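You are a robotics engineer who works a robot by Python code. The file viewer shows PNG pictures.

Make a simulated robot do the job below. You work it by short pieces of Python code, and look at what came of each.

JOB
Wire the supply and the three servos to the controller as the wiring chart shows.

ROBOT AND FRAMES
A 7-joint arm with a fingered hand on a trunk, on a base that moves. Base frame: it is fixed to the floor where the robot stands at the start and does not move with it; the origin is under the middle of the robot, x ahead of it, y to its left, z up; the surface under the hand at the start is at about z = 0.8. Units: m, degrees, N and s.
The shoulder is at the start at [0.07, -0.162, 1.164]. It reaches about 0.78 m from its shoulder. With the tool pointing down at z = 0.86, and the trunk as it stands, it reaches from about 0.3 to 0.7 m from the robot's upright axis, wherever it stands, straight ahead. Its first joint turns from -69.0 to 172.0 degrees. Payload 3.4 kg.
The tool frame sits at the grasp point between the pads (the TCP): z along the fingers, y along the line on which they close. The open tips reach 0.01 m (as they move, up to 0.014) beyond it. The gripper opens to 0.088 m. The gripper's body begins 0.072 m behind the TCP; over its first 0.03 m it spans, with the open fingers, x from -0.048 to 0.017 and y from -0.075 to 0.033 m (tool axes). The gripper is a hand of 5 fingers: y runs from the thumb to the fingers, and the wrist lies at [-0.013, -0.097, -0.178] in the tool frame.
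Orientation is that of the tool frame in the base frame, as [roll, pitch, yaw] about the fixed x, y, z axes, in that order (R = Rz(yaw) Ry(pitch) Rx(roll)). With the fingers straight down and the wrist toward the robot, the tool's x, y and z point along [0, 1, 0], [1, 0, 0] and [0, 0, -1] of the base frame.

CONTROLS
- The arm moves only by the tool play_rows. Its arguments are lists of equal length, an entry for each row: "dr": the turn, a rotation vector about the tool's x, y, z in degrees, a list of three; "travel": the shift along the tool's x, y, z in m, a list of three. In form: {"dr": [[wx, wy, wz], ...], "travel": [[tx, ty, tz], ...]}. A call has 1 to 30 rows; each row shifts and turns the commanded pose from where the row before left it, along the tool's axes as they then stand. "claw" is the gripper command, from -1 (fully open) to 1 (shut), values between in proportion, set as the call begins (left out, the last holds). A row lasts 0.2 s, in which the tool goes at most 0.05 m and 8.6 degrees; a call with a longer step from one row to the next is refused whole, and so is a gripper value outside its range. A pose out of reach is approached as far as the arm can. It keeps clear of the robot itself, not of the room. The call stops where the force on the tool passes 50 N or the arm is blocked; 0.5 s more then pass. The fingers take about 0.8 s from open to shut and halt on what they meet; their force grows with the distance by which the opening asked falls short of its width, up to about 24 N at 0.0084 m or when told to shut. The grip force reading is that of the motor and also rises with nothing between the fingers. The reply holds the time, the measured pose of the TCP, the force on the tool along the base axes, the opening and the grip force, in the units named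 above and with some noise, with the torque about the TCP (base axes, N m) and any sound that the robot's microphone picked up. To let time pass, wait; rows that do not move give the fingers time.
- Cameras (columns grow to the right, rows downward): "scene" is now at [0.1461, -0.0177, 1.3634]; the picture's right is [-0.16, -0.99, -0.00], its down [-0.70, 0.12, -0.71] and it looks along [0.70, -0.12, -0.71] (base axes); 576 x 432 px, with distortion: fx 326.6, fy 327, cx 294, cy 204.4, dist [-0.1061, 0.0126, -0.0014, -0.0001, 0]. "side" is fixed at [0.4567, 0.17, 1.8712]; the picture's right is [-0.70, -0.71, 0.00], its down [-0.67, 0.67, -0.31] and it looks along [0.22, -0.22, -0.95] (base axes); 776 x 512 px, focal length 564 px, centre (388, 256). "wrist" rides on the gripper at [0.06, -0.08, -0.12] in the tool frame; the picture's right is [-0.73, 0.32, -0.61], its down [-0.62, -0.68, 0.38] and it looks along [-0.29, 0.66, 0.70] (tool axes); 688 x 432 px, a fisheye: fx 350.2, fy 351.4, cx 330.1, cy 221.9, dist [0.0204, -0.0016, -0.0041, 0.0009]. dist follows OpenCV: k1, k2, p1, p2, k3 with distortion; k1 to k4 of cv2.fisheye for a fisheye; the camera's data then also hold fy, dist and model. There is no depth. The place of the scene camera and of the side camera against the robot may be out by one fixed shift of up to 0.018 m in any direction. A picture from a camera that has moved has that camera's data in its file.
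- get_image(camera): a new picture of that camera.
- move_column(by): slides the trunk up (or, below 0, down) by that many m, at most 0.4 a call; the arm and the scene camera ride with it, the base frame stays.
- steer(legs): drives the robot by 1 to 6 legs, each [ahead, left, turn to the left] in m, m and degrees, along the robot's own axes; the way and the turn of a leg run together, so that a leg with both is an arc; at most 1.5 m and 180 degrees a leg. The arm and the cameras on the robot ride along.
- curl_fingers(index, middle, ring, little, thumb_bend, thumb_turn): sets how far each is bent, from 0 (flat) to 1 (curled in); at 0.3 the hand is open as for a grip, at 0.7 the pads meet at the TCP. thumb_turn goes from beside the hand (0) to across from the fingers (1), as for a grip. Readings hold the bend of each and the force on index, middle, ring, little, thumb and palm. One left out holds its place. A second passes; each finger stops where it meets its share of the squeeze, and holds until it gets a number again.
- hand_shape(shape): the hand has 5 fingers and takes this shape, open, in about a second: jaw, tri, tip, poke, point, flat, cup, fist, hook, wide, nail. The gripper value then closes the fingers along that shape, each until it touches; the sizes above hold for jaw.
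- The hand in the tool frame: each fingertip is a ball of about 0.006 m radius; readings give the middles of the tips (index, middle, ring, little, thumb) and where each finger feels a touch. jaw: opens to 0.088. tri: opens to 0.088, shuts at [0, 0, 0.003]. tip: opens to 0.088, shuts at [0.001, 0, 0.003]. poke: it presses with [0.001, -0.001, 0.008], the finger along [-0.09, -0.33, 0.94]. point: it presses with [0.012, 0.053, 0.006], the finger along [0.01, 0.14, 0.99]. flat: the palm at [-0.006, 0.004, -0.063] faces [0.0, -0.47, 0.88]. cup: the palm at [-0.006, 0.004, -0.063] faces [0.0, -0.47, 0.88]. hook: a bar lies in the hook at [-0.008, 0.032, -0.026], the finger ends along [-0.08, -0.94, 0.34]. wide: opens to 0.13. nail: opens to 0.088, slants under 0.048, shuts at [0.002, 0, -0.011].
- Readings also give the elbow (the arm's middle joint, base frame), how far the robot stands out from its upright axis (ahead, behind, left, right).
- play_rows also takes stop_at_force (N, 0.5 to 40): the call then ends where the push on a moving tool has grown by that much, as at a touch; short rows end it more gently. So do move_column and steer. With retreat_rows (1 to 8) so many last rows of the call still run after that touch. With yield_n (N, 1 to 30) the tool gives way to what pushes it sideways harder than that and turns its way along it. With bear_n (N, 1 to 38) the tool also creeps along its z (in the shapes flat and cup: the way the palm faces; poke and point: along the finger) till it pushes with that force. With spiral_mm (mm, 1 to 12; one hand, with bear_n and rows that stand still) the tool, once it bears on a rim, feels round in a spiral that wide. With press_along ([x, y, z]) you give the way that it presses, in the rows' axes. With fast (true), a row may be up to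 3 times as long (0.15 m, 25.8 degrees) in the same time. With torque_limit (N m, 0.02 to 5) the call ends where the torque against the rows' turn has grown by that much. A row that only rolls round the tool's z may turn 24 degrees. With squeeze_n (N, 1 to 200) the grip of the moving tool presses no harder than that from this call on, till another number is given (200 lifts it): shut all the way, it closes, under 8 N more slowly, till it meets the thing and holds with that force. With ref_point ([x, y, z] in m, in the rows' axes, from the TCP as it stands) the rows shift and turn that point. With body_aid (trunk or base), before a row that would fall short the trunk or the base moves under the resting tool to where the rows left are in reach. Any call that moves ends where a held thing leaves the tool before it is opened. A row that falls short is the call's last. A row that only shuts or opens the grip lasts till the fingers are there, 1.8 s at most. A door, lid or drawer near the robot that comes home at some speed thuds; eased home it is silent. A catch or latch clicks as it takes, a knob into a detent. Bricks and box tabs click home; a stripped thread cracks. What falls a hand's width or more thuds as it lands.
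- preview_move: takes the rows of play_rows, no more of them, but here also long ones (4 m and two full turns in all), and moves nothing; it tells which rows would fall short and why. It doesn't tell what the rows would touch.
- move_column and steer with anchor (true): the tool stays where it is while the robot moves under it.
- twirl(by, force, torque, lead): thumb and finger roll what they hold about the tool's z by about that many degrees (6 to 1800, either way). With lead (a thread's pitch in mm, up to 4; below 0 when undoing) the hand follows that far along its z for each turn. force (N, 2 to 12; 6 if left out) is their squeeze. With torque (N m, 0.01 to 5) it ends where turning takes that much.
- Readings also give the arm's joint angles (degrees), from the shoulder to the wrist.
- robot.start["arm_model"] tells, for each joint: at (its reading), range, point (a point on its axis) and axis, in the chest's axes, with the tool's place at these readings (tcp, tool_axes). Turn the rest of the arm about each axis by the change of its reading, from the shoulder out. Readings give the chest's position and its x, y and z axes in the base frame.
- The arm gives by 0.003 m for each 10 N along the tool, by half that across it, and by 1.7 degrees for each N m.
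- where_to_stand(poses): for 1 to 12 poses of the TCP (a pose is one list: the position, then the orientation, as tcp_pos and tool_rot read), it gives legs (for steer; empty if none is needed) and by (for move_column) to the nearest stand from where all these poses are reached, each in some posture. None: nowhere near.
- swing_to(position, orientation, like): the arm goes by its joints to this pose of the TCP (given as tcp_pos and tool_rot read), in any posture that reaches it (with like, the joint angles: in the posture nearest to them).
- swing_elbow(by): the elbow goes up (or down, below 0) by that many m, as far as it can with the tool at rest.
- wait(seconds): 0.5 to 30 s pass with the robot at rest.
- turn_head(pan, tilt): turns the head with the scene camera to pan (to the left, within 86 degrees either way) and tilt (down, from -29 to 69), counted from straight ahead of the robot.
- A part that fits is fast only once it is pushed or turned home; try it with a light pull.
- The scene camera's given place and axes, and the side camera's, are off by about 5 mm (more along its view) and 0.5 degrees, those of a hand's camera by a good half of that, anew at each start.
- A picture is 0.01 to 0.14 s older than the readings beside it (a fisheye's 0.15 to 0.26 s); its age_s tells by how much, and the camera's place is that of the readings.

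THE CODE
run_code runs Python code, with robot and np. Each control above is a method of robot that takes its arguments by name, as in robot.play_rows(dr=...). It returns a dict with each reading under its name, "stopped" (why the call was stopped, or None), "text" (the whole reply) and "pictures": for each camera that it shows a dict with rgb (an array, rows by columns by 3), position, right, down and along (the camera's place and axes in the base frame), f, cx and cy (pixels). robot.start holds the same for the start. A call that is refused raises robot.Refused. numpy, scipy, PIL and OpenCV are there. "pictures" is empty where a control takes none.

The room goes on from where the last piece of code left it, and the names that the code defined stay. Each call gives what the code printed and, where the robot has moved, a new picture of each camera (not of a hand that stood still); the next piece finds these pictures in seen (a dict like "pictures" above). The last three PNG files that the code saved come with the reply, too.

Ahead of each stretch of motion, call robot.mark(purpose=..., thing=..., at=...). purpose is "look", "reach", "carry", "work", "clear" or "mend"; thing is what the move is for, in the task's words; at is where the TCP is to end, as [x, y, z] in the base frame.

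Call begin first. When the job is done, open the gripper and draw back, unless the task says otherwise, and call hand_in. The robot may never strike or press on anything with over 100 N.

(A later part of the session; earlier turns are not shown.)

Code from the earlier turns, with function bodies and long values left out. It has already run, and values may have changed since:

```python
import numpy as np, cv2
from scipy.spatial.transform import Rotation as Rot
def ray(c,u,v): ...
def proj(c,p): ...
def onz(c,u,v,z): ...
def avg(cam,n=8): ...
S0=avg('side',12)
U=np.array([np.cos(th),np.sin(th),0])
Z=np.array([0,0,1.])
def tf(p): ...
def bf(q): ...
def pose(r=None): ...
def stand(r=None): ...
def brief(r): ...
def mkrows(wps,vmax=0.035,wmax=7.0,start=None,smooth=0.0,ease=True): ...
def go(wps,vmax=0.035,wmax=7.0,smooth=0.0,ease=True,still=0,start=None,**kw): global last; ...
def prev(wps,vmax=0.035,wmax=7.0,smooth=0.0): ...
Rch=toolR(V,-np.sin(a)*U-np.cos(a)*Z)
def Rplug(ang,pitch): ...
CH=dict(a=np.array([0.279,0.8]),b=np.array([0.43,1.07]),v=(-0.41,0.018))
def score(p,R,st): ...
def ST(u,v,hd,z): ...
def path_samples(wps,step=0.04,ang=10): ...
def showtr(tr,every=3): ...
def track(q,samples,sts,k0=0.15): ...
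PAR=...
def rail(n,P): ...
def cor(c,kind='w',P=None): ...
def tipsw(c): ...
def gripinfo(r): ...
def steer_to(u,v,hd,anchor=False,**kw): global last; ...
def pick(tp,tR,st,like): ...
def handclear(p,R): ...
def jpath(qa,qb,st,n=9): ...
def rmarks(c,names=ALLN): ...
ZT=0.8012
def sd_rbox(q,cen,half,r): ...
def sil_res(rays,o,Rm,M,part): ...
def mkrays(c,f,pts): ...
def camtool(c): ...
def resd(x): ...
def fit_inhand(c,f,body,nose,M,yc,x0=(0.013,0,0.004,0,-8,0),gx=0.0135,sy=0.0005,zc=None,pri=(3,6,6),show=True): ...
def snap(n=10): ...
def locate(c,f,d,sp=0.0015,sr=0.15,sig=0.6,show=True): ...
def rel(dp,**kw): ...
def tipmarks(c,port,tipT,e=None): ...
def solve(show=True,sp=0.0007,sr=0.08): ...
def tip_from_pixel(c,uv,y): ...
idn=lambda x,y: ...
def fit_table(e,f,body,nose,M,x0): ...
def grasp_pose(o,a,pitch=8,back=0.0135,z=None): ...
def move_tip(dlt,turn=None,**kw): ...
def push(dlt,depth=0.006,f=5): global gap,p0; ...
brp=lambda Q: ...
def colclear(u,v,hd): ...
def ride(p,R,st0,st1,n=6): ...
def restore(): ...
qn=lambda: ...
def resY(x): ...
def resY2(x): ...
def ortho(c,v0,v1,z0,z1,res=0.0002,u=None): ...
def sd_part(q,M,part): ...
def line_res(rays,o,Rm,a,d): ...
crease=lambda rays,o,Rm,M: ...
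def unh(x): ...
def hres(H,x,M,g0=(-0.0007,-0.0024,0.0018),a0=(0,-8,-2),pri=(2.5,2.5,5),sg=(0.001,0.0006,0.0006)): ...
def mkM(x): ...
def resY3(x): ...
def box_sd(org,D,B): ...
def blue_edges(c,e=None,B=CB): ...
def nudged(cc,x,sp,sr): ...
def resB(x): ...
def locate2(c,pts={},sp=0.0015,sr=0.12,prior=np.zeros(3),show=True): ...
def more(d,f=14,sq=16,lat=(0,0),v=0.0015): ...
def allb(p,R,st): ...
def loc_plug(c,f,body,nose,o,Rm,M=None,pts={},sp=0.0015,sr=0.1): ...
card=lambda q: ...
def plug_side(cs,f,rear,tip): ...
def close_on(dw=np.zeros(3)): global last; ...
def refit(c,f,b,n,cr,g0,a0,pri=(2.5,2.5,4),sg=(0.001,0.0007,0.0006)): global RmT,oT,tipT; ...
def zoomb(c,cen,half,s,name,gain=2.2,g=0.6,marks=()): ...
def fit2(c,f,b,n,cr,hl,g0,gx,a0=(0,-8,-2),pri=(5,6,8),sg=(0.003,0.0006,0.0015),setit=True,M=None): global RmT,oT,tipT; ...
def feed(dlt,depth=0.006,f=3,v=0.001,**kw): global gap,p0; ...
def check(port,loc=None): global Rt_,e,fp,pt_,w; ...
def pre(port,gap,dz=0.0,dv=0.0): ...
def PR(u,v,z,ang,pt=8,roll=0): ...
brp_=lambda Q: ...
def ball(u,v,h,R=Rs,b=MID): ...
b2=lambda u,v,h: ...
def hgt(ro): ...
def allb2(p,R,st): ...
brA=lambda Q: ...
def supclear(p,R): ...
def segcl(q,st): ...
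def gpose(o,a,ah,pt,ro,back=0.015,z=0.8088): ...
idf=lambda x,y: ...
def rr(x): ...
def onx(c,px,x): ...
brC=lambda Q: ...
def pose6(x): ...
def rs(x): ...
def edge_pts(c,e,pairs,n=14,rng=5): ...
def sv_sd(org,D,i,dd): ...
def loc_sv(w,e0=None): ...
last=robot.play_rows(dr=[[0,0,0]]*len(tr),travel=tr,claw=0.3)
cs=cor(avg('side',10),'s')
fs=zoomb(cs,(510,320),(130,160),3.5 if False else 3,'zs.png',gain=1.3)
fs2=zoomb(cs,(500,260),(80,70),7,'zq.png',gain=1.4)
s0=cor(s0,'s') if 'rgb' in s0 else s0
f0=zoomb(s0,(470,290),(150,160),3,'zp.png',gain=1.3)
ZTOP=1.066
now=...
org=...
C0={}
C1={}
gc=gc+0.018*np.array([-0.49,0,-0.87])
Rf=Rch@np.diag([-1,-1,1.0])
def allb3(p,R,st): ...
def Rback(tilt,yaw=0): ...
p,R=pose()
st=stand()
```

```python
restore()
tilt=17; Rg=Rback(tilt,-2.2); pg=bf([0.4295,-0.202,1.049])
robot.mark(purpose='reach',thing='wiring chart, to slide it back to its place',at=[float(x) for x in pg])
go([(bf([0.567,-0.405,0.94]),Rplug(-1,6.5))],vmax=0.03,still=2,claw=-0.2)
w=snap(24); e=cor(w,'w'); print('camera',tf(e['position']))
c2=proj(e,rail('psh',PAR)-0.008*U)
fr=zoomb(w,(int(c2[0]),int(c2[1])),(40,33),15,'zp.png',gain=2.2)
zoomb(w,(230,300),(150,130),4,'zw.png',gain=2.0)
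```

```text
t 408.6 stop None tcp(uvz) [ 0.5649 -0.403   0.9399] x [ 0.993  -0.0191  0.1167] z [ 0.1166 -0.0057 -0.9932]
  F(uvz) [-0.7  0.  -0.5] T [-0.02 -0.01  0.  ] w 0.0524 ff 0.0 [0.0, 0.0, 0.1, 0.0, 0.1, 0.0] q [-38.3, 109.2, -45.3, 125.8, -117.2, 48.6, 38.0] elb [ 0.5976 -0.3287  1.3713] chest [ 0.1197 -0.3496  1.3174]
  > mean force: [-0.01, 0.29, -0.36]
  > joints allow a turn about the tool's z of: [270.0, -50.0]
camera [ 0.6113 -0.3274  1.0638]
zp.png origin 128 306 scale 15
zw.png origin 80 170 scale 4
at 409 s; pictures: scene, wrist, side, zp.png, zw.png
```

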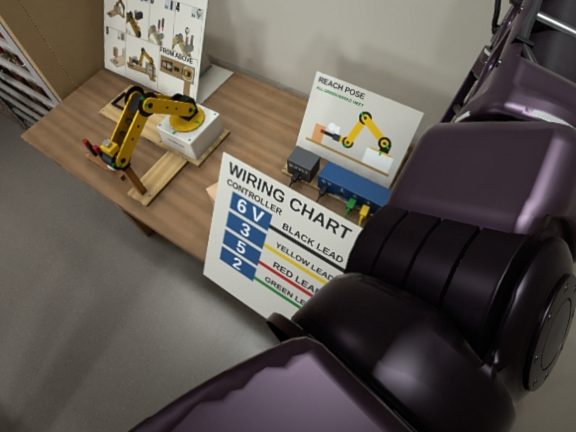

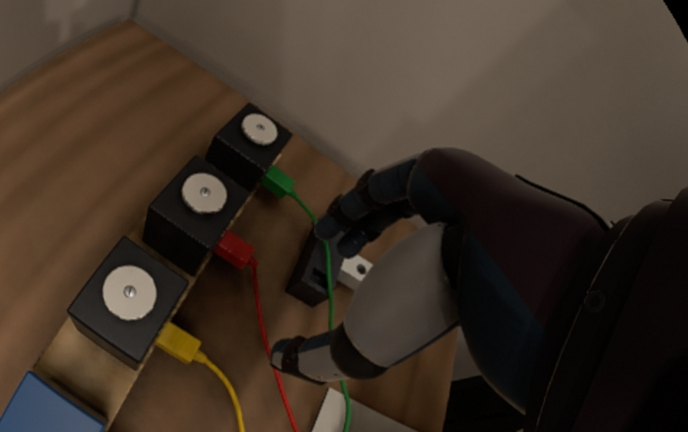

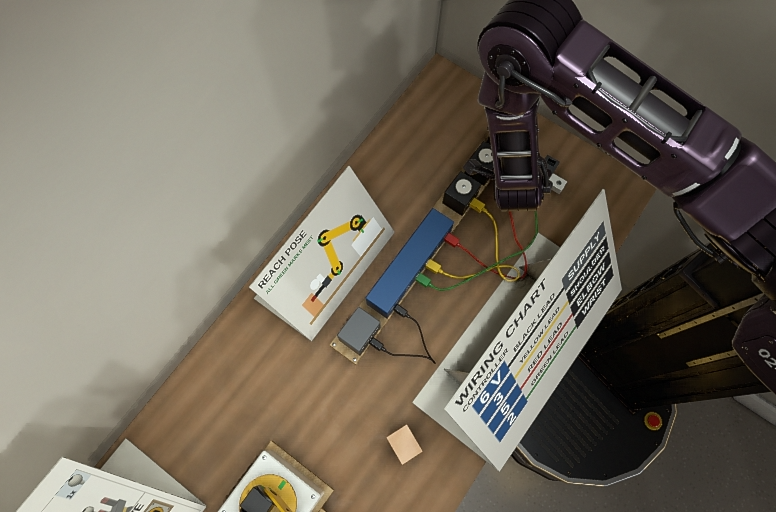

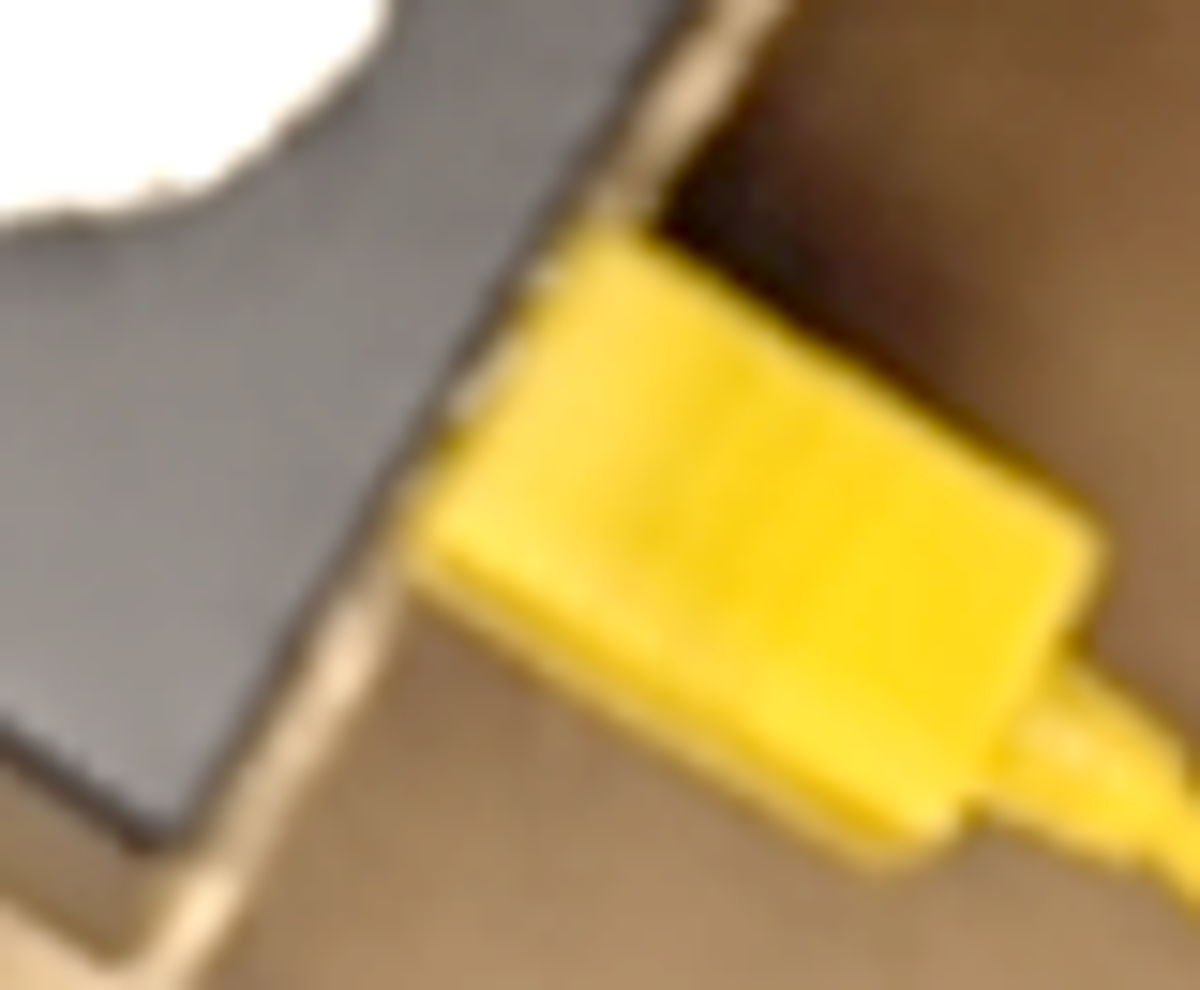

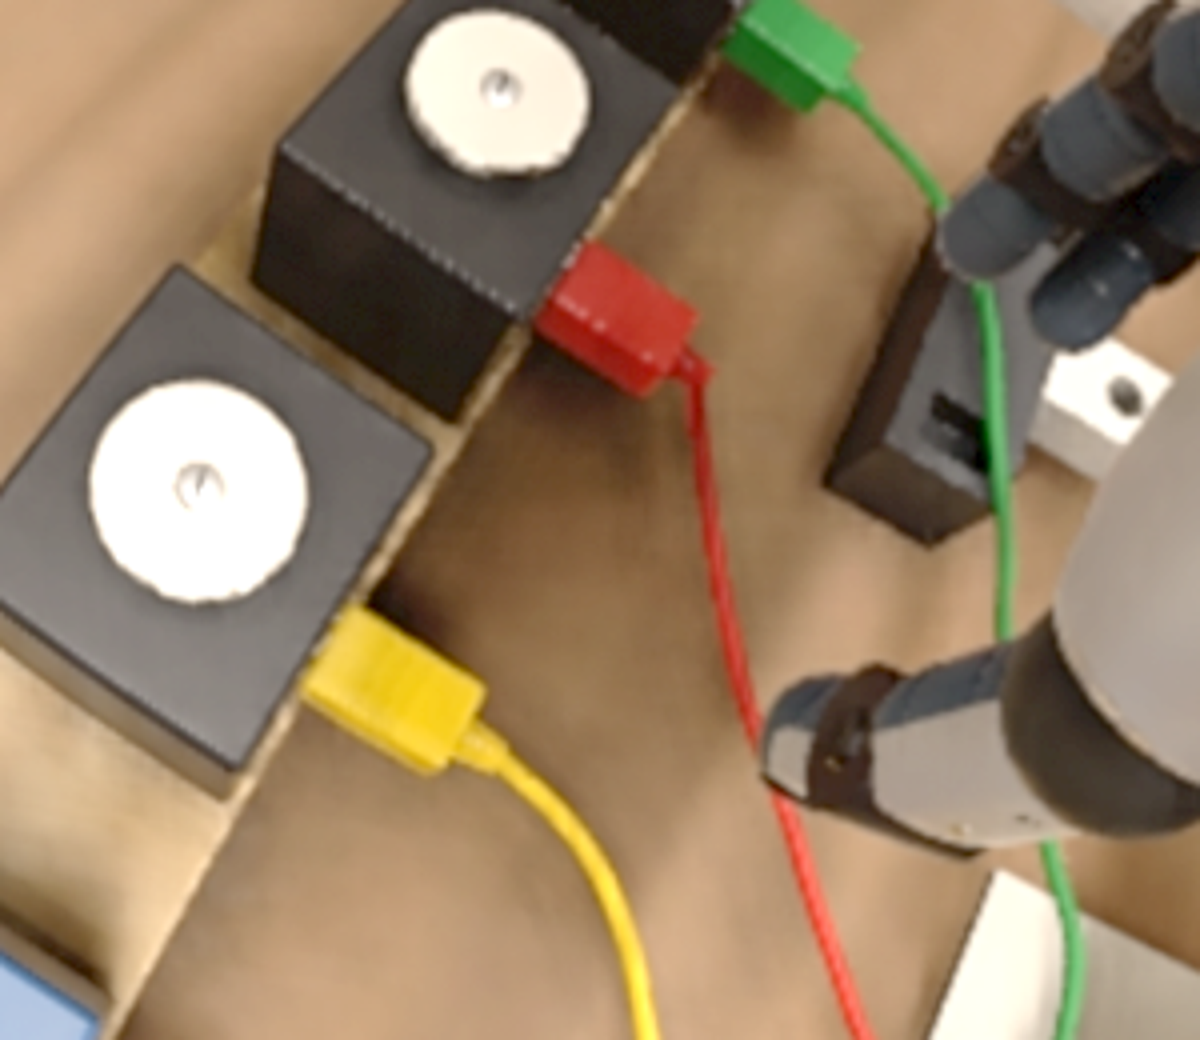

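```python
restore()
wps=[(bf([0.565,-0.33,1.05]),Rplug(-40,4)),(bf([0.525,-0.24,1.125]),Rback(tilt*0.55,14)),(pg-0.058*Rg[:,2],Rg)]
go(wps,vmax=0.03,wmax=7,smooth=0.02,still=2)
w=snap(8); e=cor(w,'w')
mk=[np.array([proj(e,bf(C1['TL']+(C1['TR']-C1['TL'])*t)) for t in np.linspace(0.1,0.8,12)])]
zoomb(w,(344,216),(344,216),2,'zw.png',gain=1.5,marks=mk)
```

```text
t 412.6 stop None tcp(uvz) [ 0.4481 -0.2038  1.1058] x [-0.0332 -0.9994 -0.0017] z [-0.2988  0.0116 -0.9542]
  F(uvz) [-0.3 -0.4  0.4] T [-0.02 -0.01 -0.01] w 0.0524 ff 0.0 [0.0, 0.0, 0.0, 0.0, 0.0, 0.1] q [-9.1, 123.6, -41.2, 121.5, -6.5, 59.3, 37.9] elb [ 0.5642 -0.3374  1.4645] chest [ 0.1215 -0.3486  1.3161]
  > mean force: [0.02, -0.07, 0.08]
  > joints allow a turn about the tool's z of: [80.0, -120.0]
zw.png origin 0 0 scale 2
at 413 s; pictures: scene, wrist, side, zw.png
```

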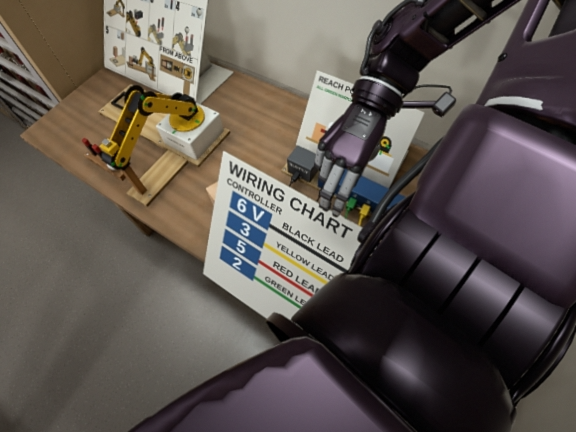

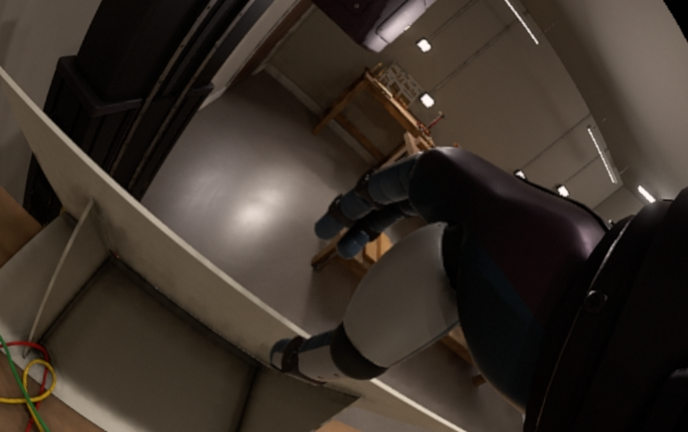

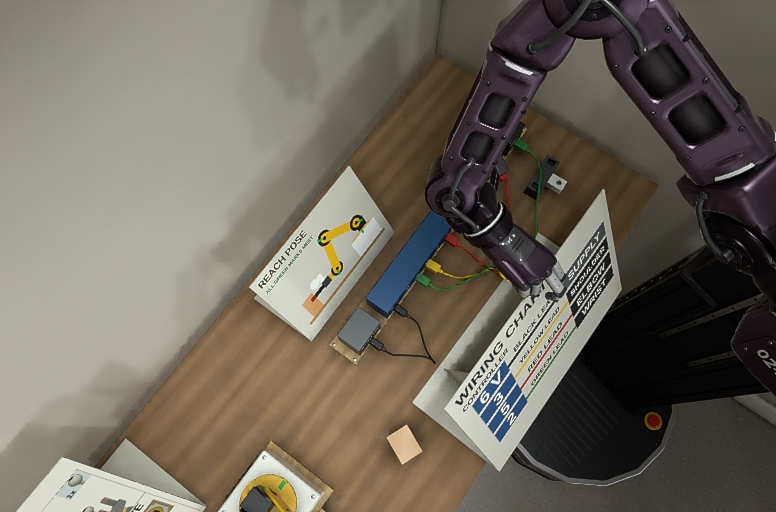

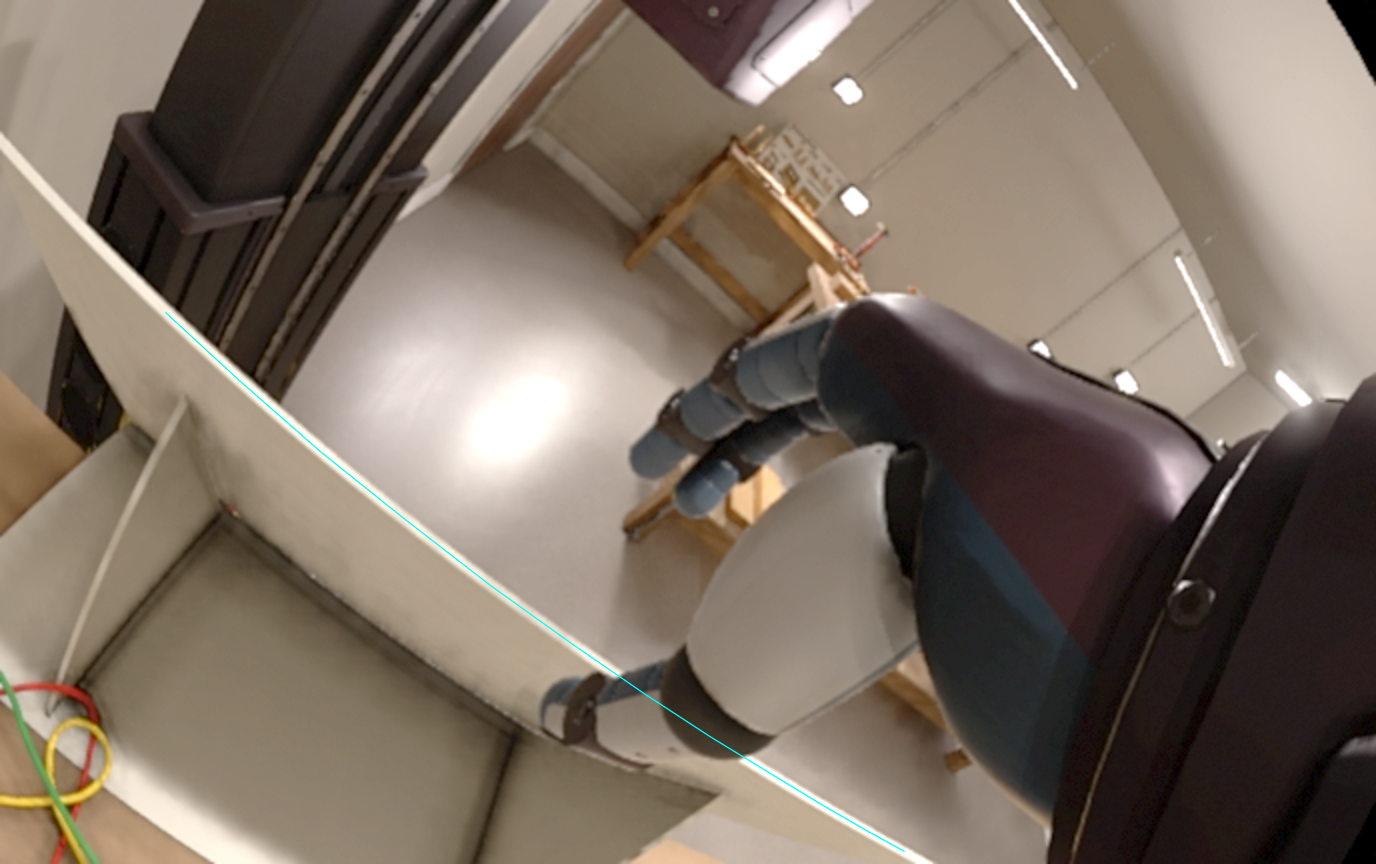

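```python
restore()
o_,d_=ray(e,185/2,400/2); o_=tf(o_); d_=tf(d_); t_=(-0.3272-o_[1])/d_[1]; print('gusset top',o_+t_*d_)
p,R=pose()
go([(pg+bf([0.001,0,0]),Rg)],vmax=0.012,claw=0.1)
if not last['stopped']:
    last=robot.play_rows(dr=[[0,0,0]]*5,travel=[[0,0,0]]*5,claw=1,squeeze_n=15); brief(last); gripinfo(last)
w=snap(6); zoomb(w,(344,216),(344,216),2,'zw.png',gain=1.5)
```

```text
gusset top [ 0.3959 -0.3272  0.9971]
t 414.3 stop None tcp(uvz) [ 0.4311 -0.2017  1.0477] x [-0.0419 -0.9991  0.    ] z [-0.2871  0.012  -0.9578]
  F(uvz) [ 0.1  0.1 -0.6] T [-0.01 -0.02 -0.02] w 0.0404 ff 0.0 [0.0, 0.0, 0.0, 0.0, 0.0, 0.0] q [-19.0, 114.6, -35.0, 121.3, -12.6, 49.7, 40.3] elb [ 0.5845 -0.3319  1.4136] chest [ 0.1214 -0.3486  1.3161]
  > joints allow a turn about the tool's z of: [80.0, -130.0]
t 417.4 stop None tcp(uvz) [ 0.4312 -0.2022  1.0474] x [-0.0401 -0.9992  0.0017] z [-0.2889  0.0099 -0.9573]
  F(uvz) [-0.5 -1.3  0.5] T [-0.02  0.04  0.02] w 0.0035 ff 15.0 [6.0, 5.5, 0.0, 0.0, 11.9, 0.0] q [-19.0, 114.5, -35.0, 121.3, -12.6, 49.7, 40.3] elb [ 0.5845 -0.3319  1.4136] chest [ 0.1216 -0.3489  1.3161]
  > mean force: [-0.43, -0.39, 0.15]
  > touch: [[0.0062, 0.0038, 0.0044], [-0.0081, 0.0034, 0.0026], -, -, [0.0011, 0.0001, 0.0012]]
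  > joints allow a turn about the tool's z of: [80.0, -130.0]
417.4 idx [6.  7.  2.8] mid [-7.8  7.1  2.7] th [ 0.3 -4.   1.1] yaw -0.4 [6.0, 5.5, 0.0, 0.0, 11.9, 0.0] [0.69, 0.7, 0.99, 1.0, 0.71, 1.0]
zw.png origin 0 0 scale 2
at 417 s; pictures: scene, wrist, side, zw.png
```

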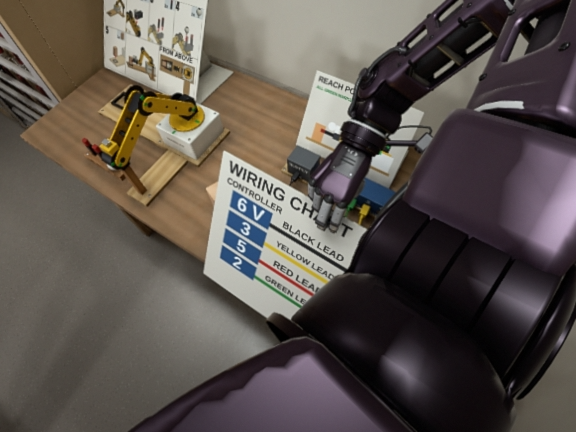

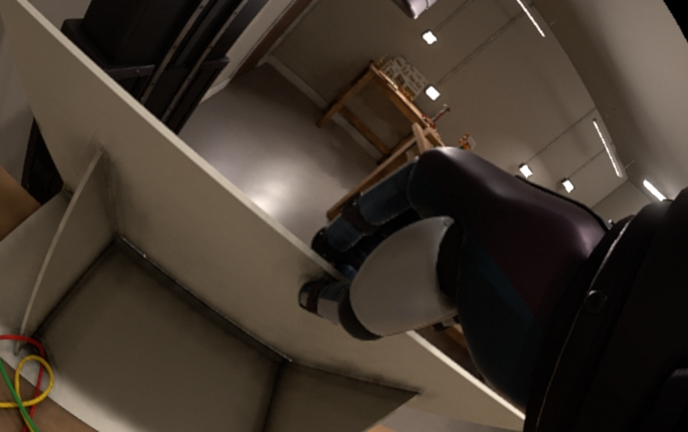

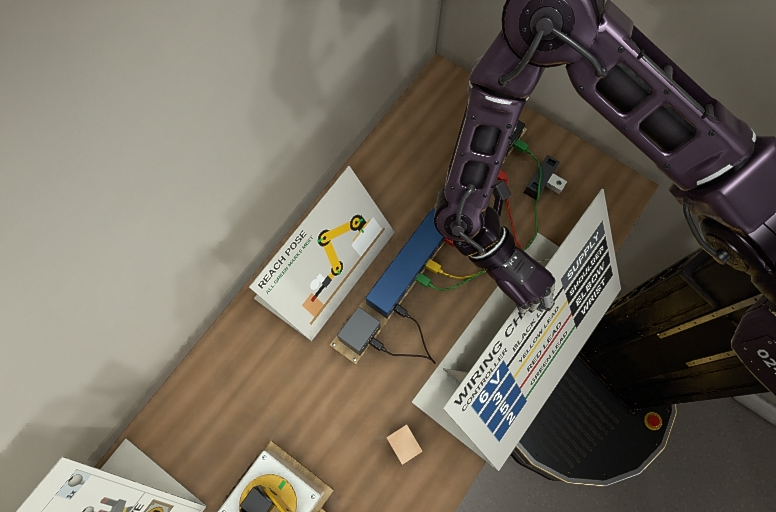

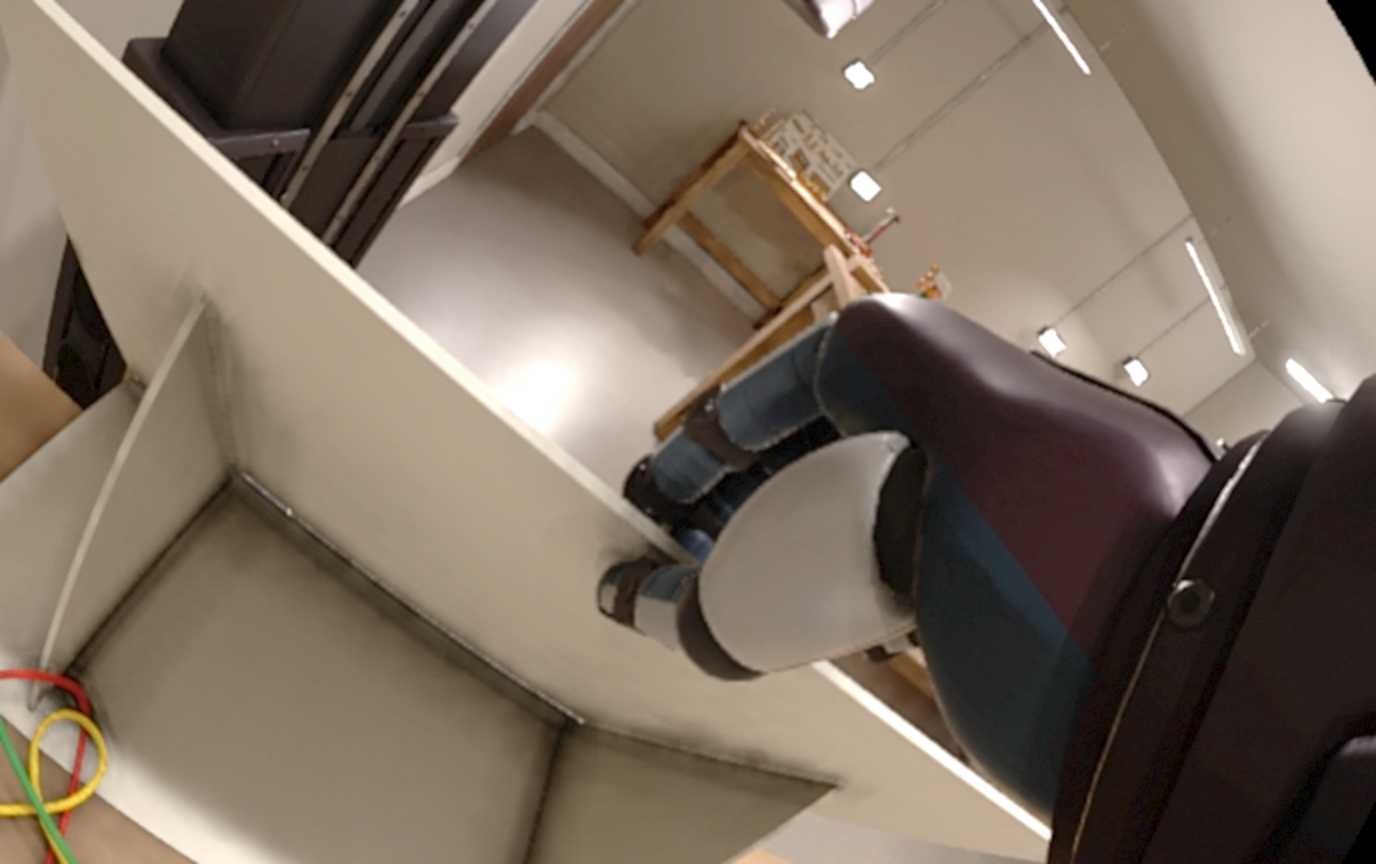

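```python
restore()
p_c,R_c=pose()
pe=p_c+bf([0.088,-0.012,0]); Re=Rot.from_rotvec(Z*np.radians(2.2)).as_matrix()@R_c
robot.mark(purpose='carry',thing='wiring chart, back to its place',at=[float(x) for x in pe])
Rm_=Rot.from_rotvec(Z*np.radians(1.1)).as_matrix()@R_c
go([(p_c+bf([0.003,0,0.003]),R_c),(p_c+bf([0.046,-0.006,0.003]),Rm_)],vmax=0.005,ease=False,stop_at_force=5,still=2); gripinfo(last)
w=snap(6); zoomb(w,(172,300),(172,130),3,'zw.png',gain=1.5)
cs=cor(avg('side',6),'s'); fs=zoomb(cs,(490,310),(130,160),3,'zs.png',gain=1.3)
```

```text
t 420.0 stop None tcp(uvz) [ 0.4761 -0.2095  1.0501] x [-0.0262 -0.9997 -0.0017] z [-0.2839  0.0091 -0.9588]
  F(uvz) [-0.1 -0.2 -1.5] T [0.01 0.04 0.01] w 0.0031 ff 15.1 [6.8, 4.8, 0.0, 0.0, 12.3, 0.0] q [-16.6, 114.6, -38.4, 112.2, -12.1, 59.5, 36.2] elb [ 0.5828 -0.3378  1.4156] chest [ 0.1218 -0.3486  1.3161]
  > mean force: [-0.27, -0.07, -2.26]
  > touch: [[0.008, 0.0033, 0.0042], [-0.0083, 0.0026, 0.0025], -, -, [-0.0002, 0.0004, 0.0015]]
  > joints allow a turn about the tool's z of: [100.0, -140.0]
420.0 idx [7.7 7.  3.2] mid [-8.1  7.6  2. ] th [ 0.3 -4.   1.1] yaw -2.2 [6.8, 4.8, 0.0, 0.0, 12.3, 0.0] [0.69, 0.7, 1.0, 1.0, 0.71, 1.0]
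zw.png origin 0 170 scale 3
zs.png origin 360 150 scale 3
at 420 s; pictures: scene, wrist, side, zw.png, zs.png
```

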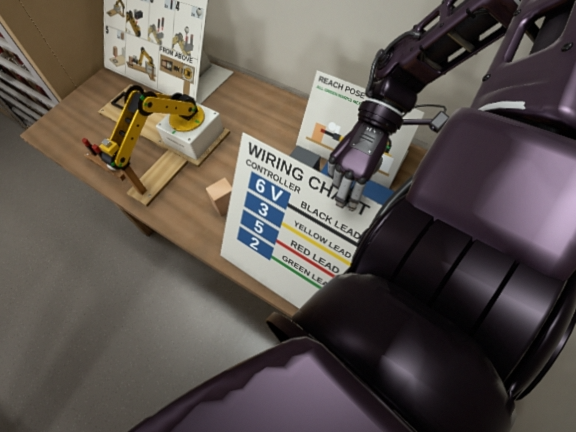

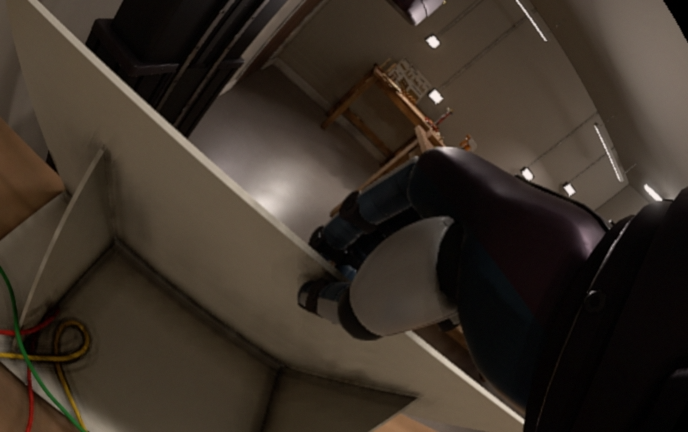

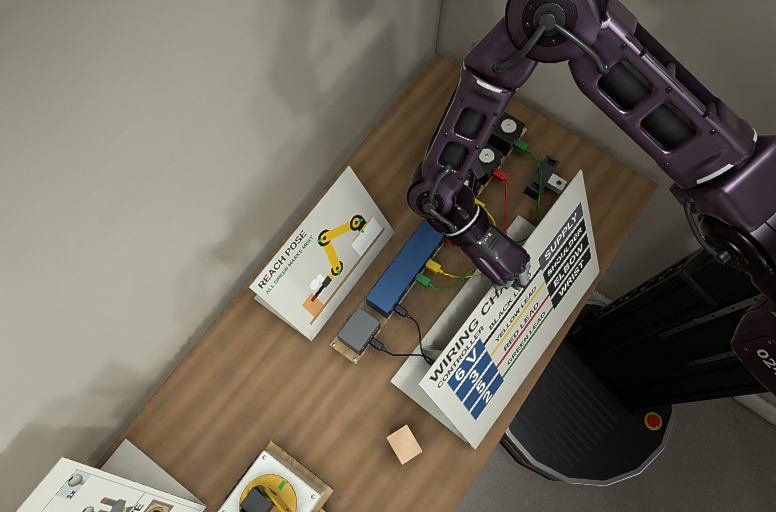

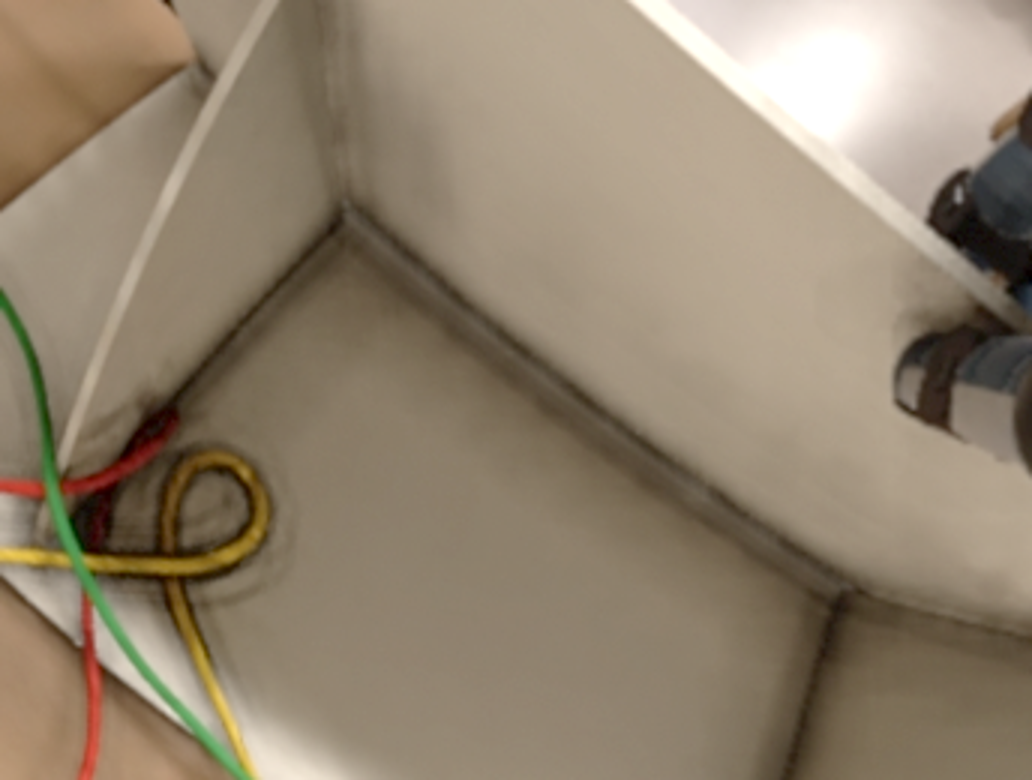

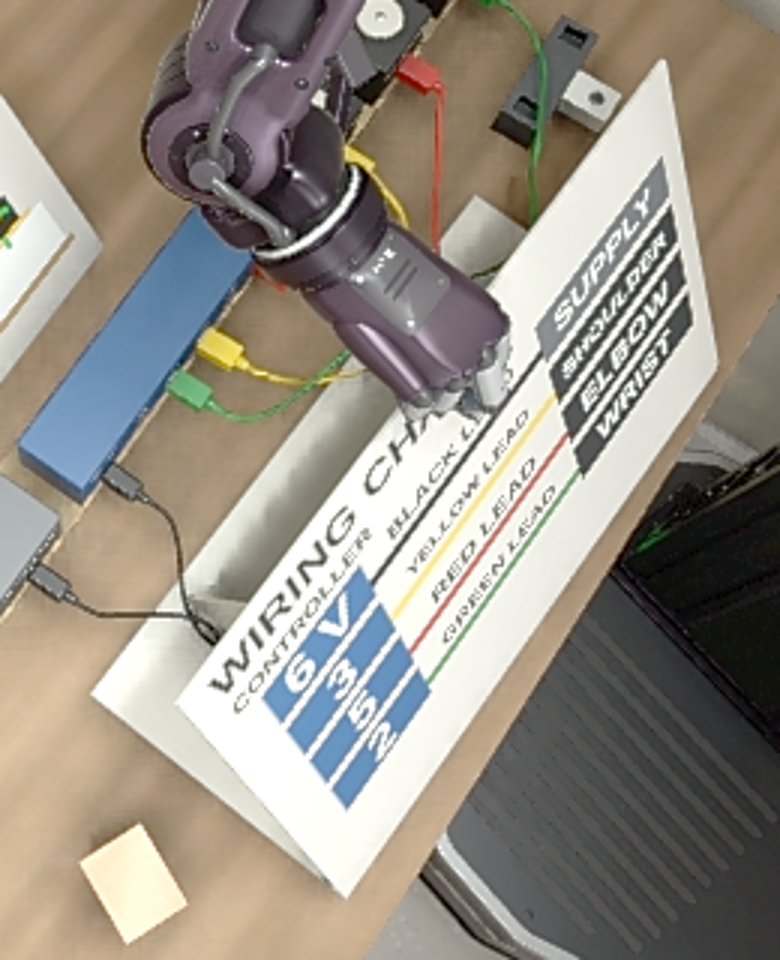

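```python
restore()
p,R=pose()
R2=Rot.from_rotvec(Z*np.radians(1.3)).as_matrix()@R
go([(p+bf([0.038,-0.001,0]),R2),(p+bf([0.040,-0.001,-0.003]),R2)],vmax=0.005,ease=False,stop_at_force=5,still=2); gripinfo(last)
w=snap(6); zoomb(w,(172,300),(172,130),3,'zw.png',gain=1.5)
cs=cor(avg('side',6),'s'); fs=zoomb(cs,(470,290),(150,160),3,'zs.png',gain=1.3)
```

```text
t 422.4 stop None tcp(uvz) [ 0.5153 -0.2118  1.0478] x [-0.0017 -1.      0.0035] z [-0.2874 -0.0028 -0.9578]
  F(uvz) [-0.1  0.3 -1.7] T [-0.    0.05 -0.02] w 0.0026 ff 14.9 [6.4, 4.4, 0.0, 0.0, 11.5, 0.1] q [-19.0, 112.0, -35.6, 102.0, -14.2, 68.4, 35.3] elb [ 0.5887 -0.3363  1.4047] chest [ 0.1218 -0.3485  1.3161]
  > mean force: [-0.42, 0.32, -1.99]
  > touch: [[0.0083, 0.0029, 0.0038], [-0.0082, 0.0029, 0.0034], -, -, [0.0, -0.0009, 0.0003]]
  > joints allow a turn about the tool's z of: [100.0, -160.0]
422.4 idx [8.1 7.2 3. ] mid [-8.1  7.6  2. ] th [ 0.3 -3.7  1.7] yaw -1.4 [6.4, 4.4, 0.0, 0.0, 11.5, 0.1] [0.7, 0.7, 1.0, 1.0, 0.7, 1.0]
zw.png origin 0 170 scale 3
zs.png origin 320 130 scale 3
at 422 s; pictures: scene, wrist, side, zw.png, zs.png
```

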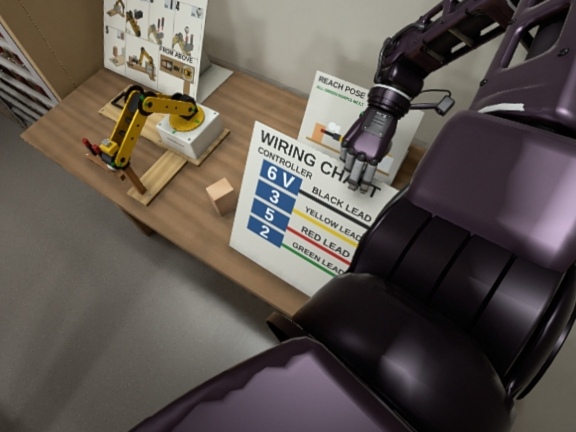

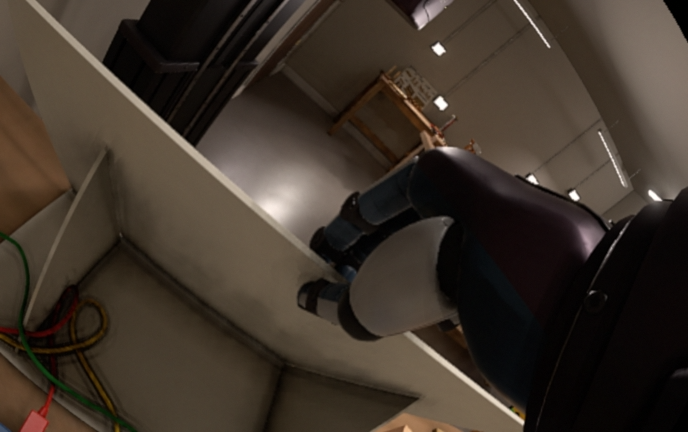

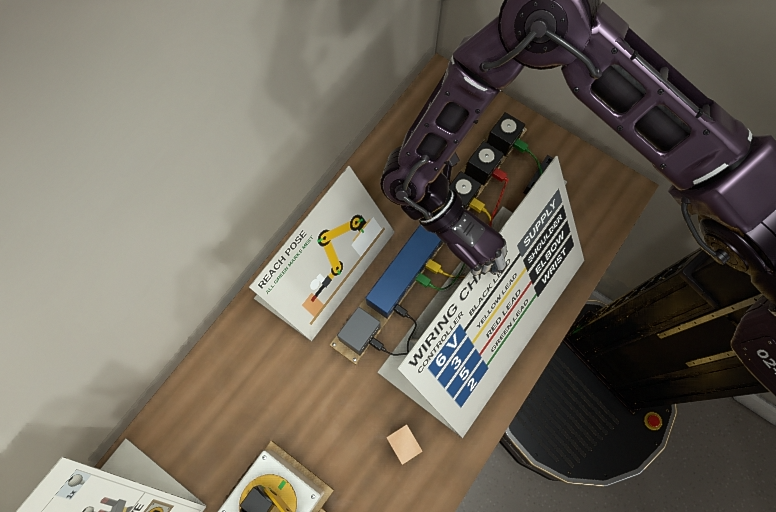

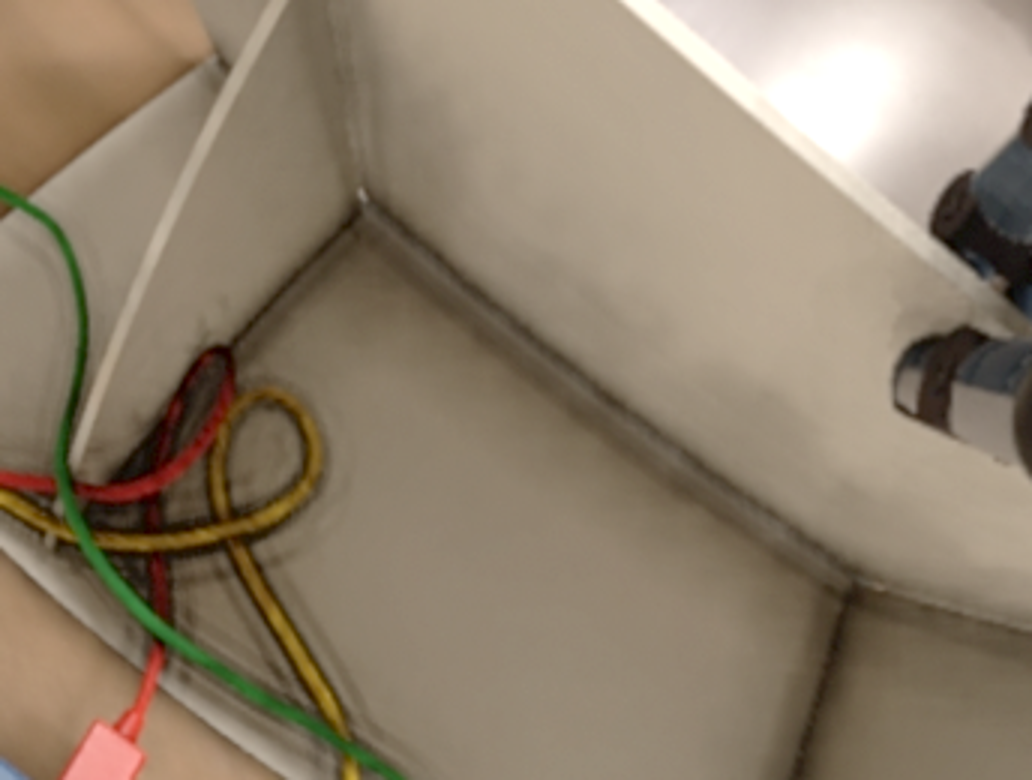

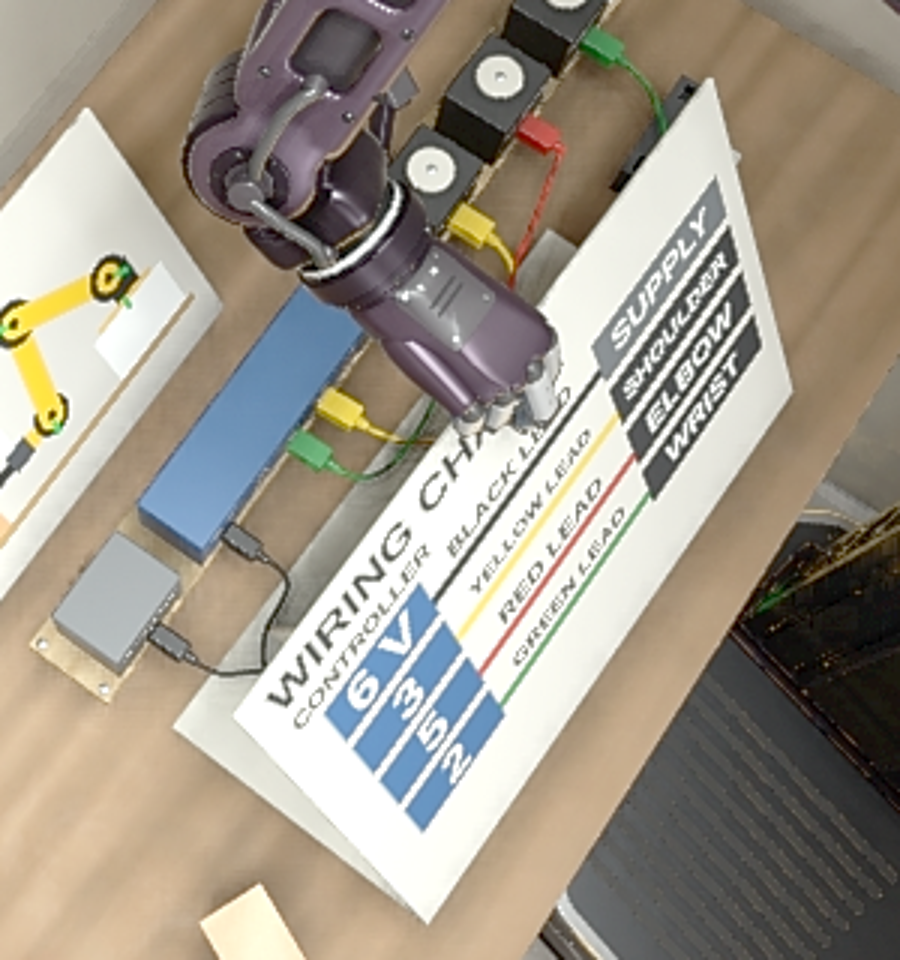

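```python
restore()
fin={'TL':(233,716,ZTOP),'TR':(712,78,ZTOP),'BR':(793,392,ZT),'BL':(428,924,ZT),'FL':(174,727,0.803),'FR':(548,229,0.803)}
for k in fin:
    c_=tf(onz(cs,*fs(*fin[k][:2]),fin[k][2])); print(k,c_.round(4),(c_-C0[k]).round(4),np.linalg.norm(c_-C0[k]).round(4))
p,R=pose(); st=stand()
Rup=Rback(6,8)
wps=[(p-0.055*R[:,2],Rback(12,0)),(bf([0.535,-0.235,1.16]),Rup)]
sm=path_samples([(p,R)]+wps,0.03,8); trk=track(qn(),sm,st); showtr(trk,1); prev(wps)
```

```text
TL [0.5318 0.0008 1.066 ] [-0.021   0.0083  0.    ] 0.0226
TR [ 0.5197 -0.4171  1.066 ] [-0.0324  0.0079  0.    ] 0.0333
BR [ 0.3673 -0.4149  0.8012] [-0.0324  0.0127  0.    ] 0.0348
BL [0.3783 0.0051 0.8012] [-0.0217  0.012   0.    ] 0.0248
FL [0.5702 0.0002 0.803 ] [-0.0214  0.0072  0.    ] 0.0226
FR [ 0.5605 -0.4176  0.803 ] [-0.0317  0.008   0.    ] 0.0327
    0 [-19. 112. -36. 102. -14.  68.  35.] 0.231 13 [ 0.59 -0.34  1.4 ]
    1 [-15. 117. -39. 104. -12.  69.  34.] 0.229 12 [ 0.58 -0.34  1.43]
    2 [-12. 122. -42. 105. -10.  70.  33.] 0.227 11 [ 0.57 -0.34  1.46]
    3 [ -9. 127. -44. 108. -11.  71.  32.] 0.232 10 [ 0.56 -0.34  1.48]
    4 [ -6. 131. -46. 110. -12.  72.  31.] 0.237 9 [ 0.54 -0.34  1.5 ]
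    5 [ -3. 134. -47. 111. -13.  74.  29.] 0.243 7 [ 0.53 -0.35  1.52]
5 every row is in reach
fingertips at the last pose, as now bent (base frame): [[0.562, -0.15, 1.158], [0.558, -0.135, 1.159], [0.57, -0.118, 1.215], [0.568, -0.108, 1.219], [0.571, -0.14, 1.158]]
at 422 s; pictures: scene, wrist, side
```

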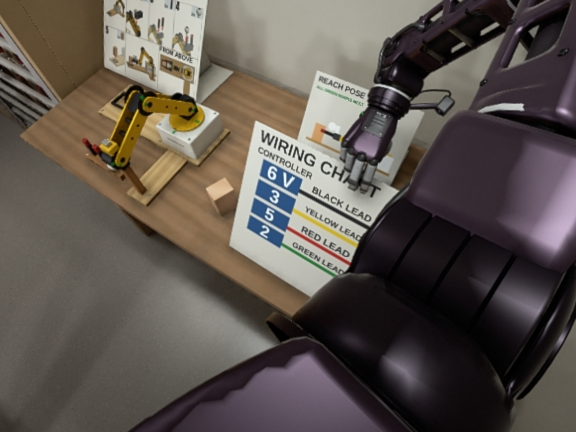

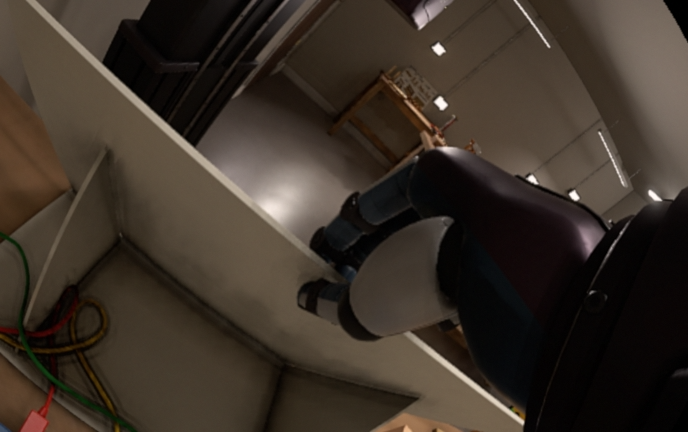

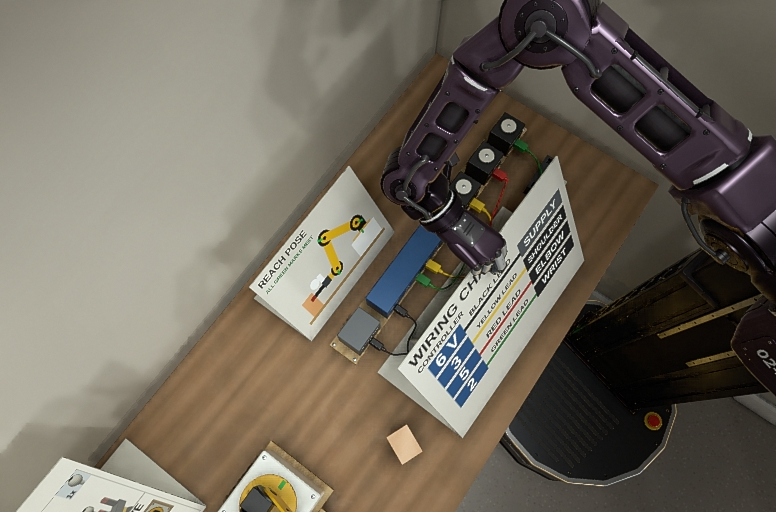

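```python
restore()
p,R=pose()
robot.mark(purpose='carry',thing='wiring chart, back to its place',at=[float(x) for x in p+bf([0.002,0,-0.002])])
d=R.T@bf([0.002,0,-0.002])
last=robot.play_rows(dr=[[0,0,0]]*2,travel=[[float(x) for x in d/2]]*2); brief(last)
pf=bf([0.53,-0.235,1.165])
robot.mark(purpose='clear',thing='wiring chart',at=[float(x) for x in pf+Z*0.09])
p,R=pose()
dr,tr=mkrows([(p-0.055*R[:,2],Rback(12,0)),(pf,Rback(4,8))],0.025,5,None,0.015,True)
last=robot.play_rows(dr=[[0,0,0]]*2+dr,travel=[[0,0,0]]*2+tr,claw=-1); brief(last)
last=robot.move_column(by=0.09); brief(last)
cs=cor(avg('side',12),'s'); fs=zoomb(cs,(470,290),(150,160),3,'zs.png',gain=1.3)
w=snap(10); zoomb(w,(172,300),(172,130),3,'zw.png',gain=1.7)
```

```text
t 423.1 stop None tcp(uvz) [ 0.518  -0.2101  1.0475] x [-0.     -1.      0.0035] z [-0.2874 -0.0033 -0.9578]
  F(uvz) [-1.6 -0.9  1.3] T [-0.01  0.1   0.01] w 0.0026 ff 14.9 [7.6, 5.7, 0.0, 0.0, 11.5, 0.0] q [-19.3, 111.7, -35.1, 101.1, -14.3, 69.1, 35.4] elb [ 0.5892 -0.3345  1.4003] chest [ 0.121  -0.3489  1.3161]
  > touch: [[0.0075, 0.004, 0.0038], [-0.0081, 0.0028, 0.0038], -, -, [-0.0003, -0.0002, 0.0008]]
  > joints allow a turn about the tool's z of: [100.0, -160.0]
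t 430.9 stop None tcp(uvz) [ 0.5305 -0.2368  1.1608] x [ 0.1392 -0.9903  0.    ] z [-0.0691 -0.0097 -0.9976]
  F(uvz) [ 0.3 -0.9  0. ] T [ 0.    0.06 -0.02] w 0.0825 ff 0.1 [0.0, 0.1, 0.0, 0.0, 0.0, 0.0] q [-1.4, 136.0, -47.0, 114.0, -14.0, 71.6, 30.9] elb [ 0.5209 -0.3507  1.5226] chest [ 0.1214 -0.3487  1.316 ]
  > joints allow a turn about the tool's z of: [90.0, -120.0]
t 432.5 stop None tcp(uvz) [ 0.5315 -0.2355  1.2512] x [ 0.1392 -0.9903  0.    ] z [-0.0708 -0.01   -0.9974]
  F(uvz) [-0.2  0.   0.4] T [0.01 0.04 0.01] w 0.0825 ff 0.0 [0.1, 0.1, 0.0, 0.0, 0.0, 0.0] q [-1.8, 136.2, -46.9, 113.9, -13.6, 71.6, 30.6] elb [ 0.5185 -0.3459  1.6114] chest [ 0.121  -0.3495  1.4054]
zs.png origin 320 130 scale 3
zw.png origin 0 170 scale 3
at 433 s; pictures: scene, wrist, side, zs.png, zw.png
```

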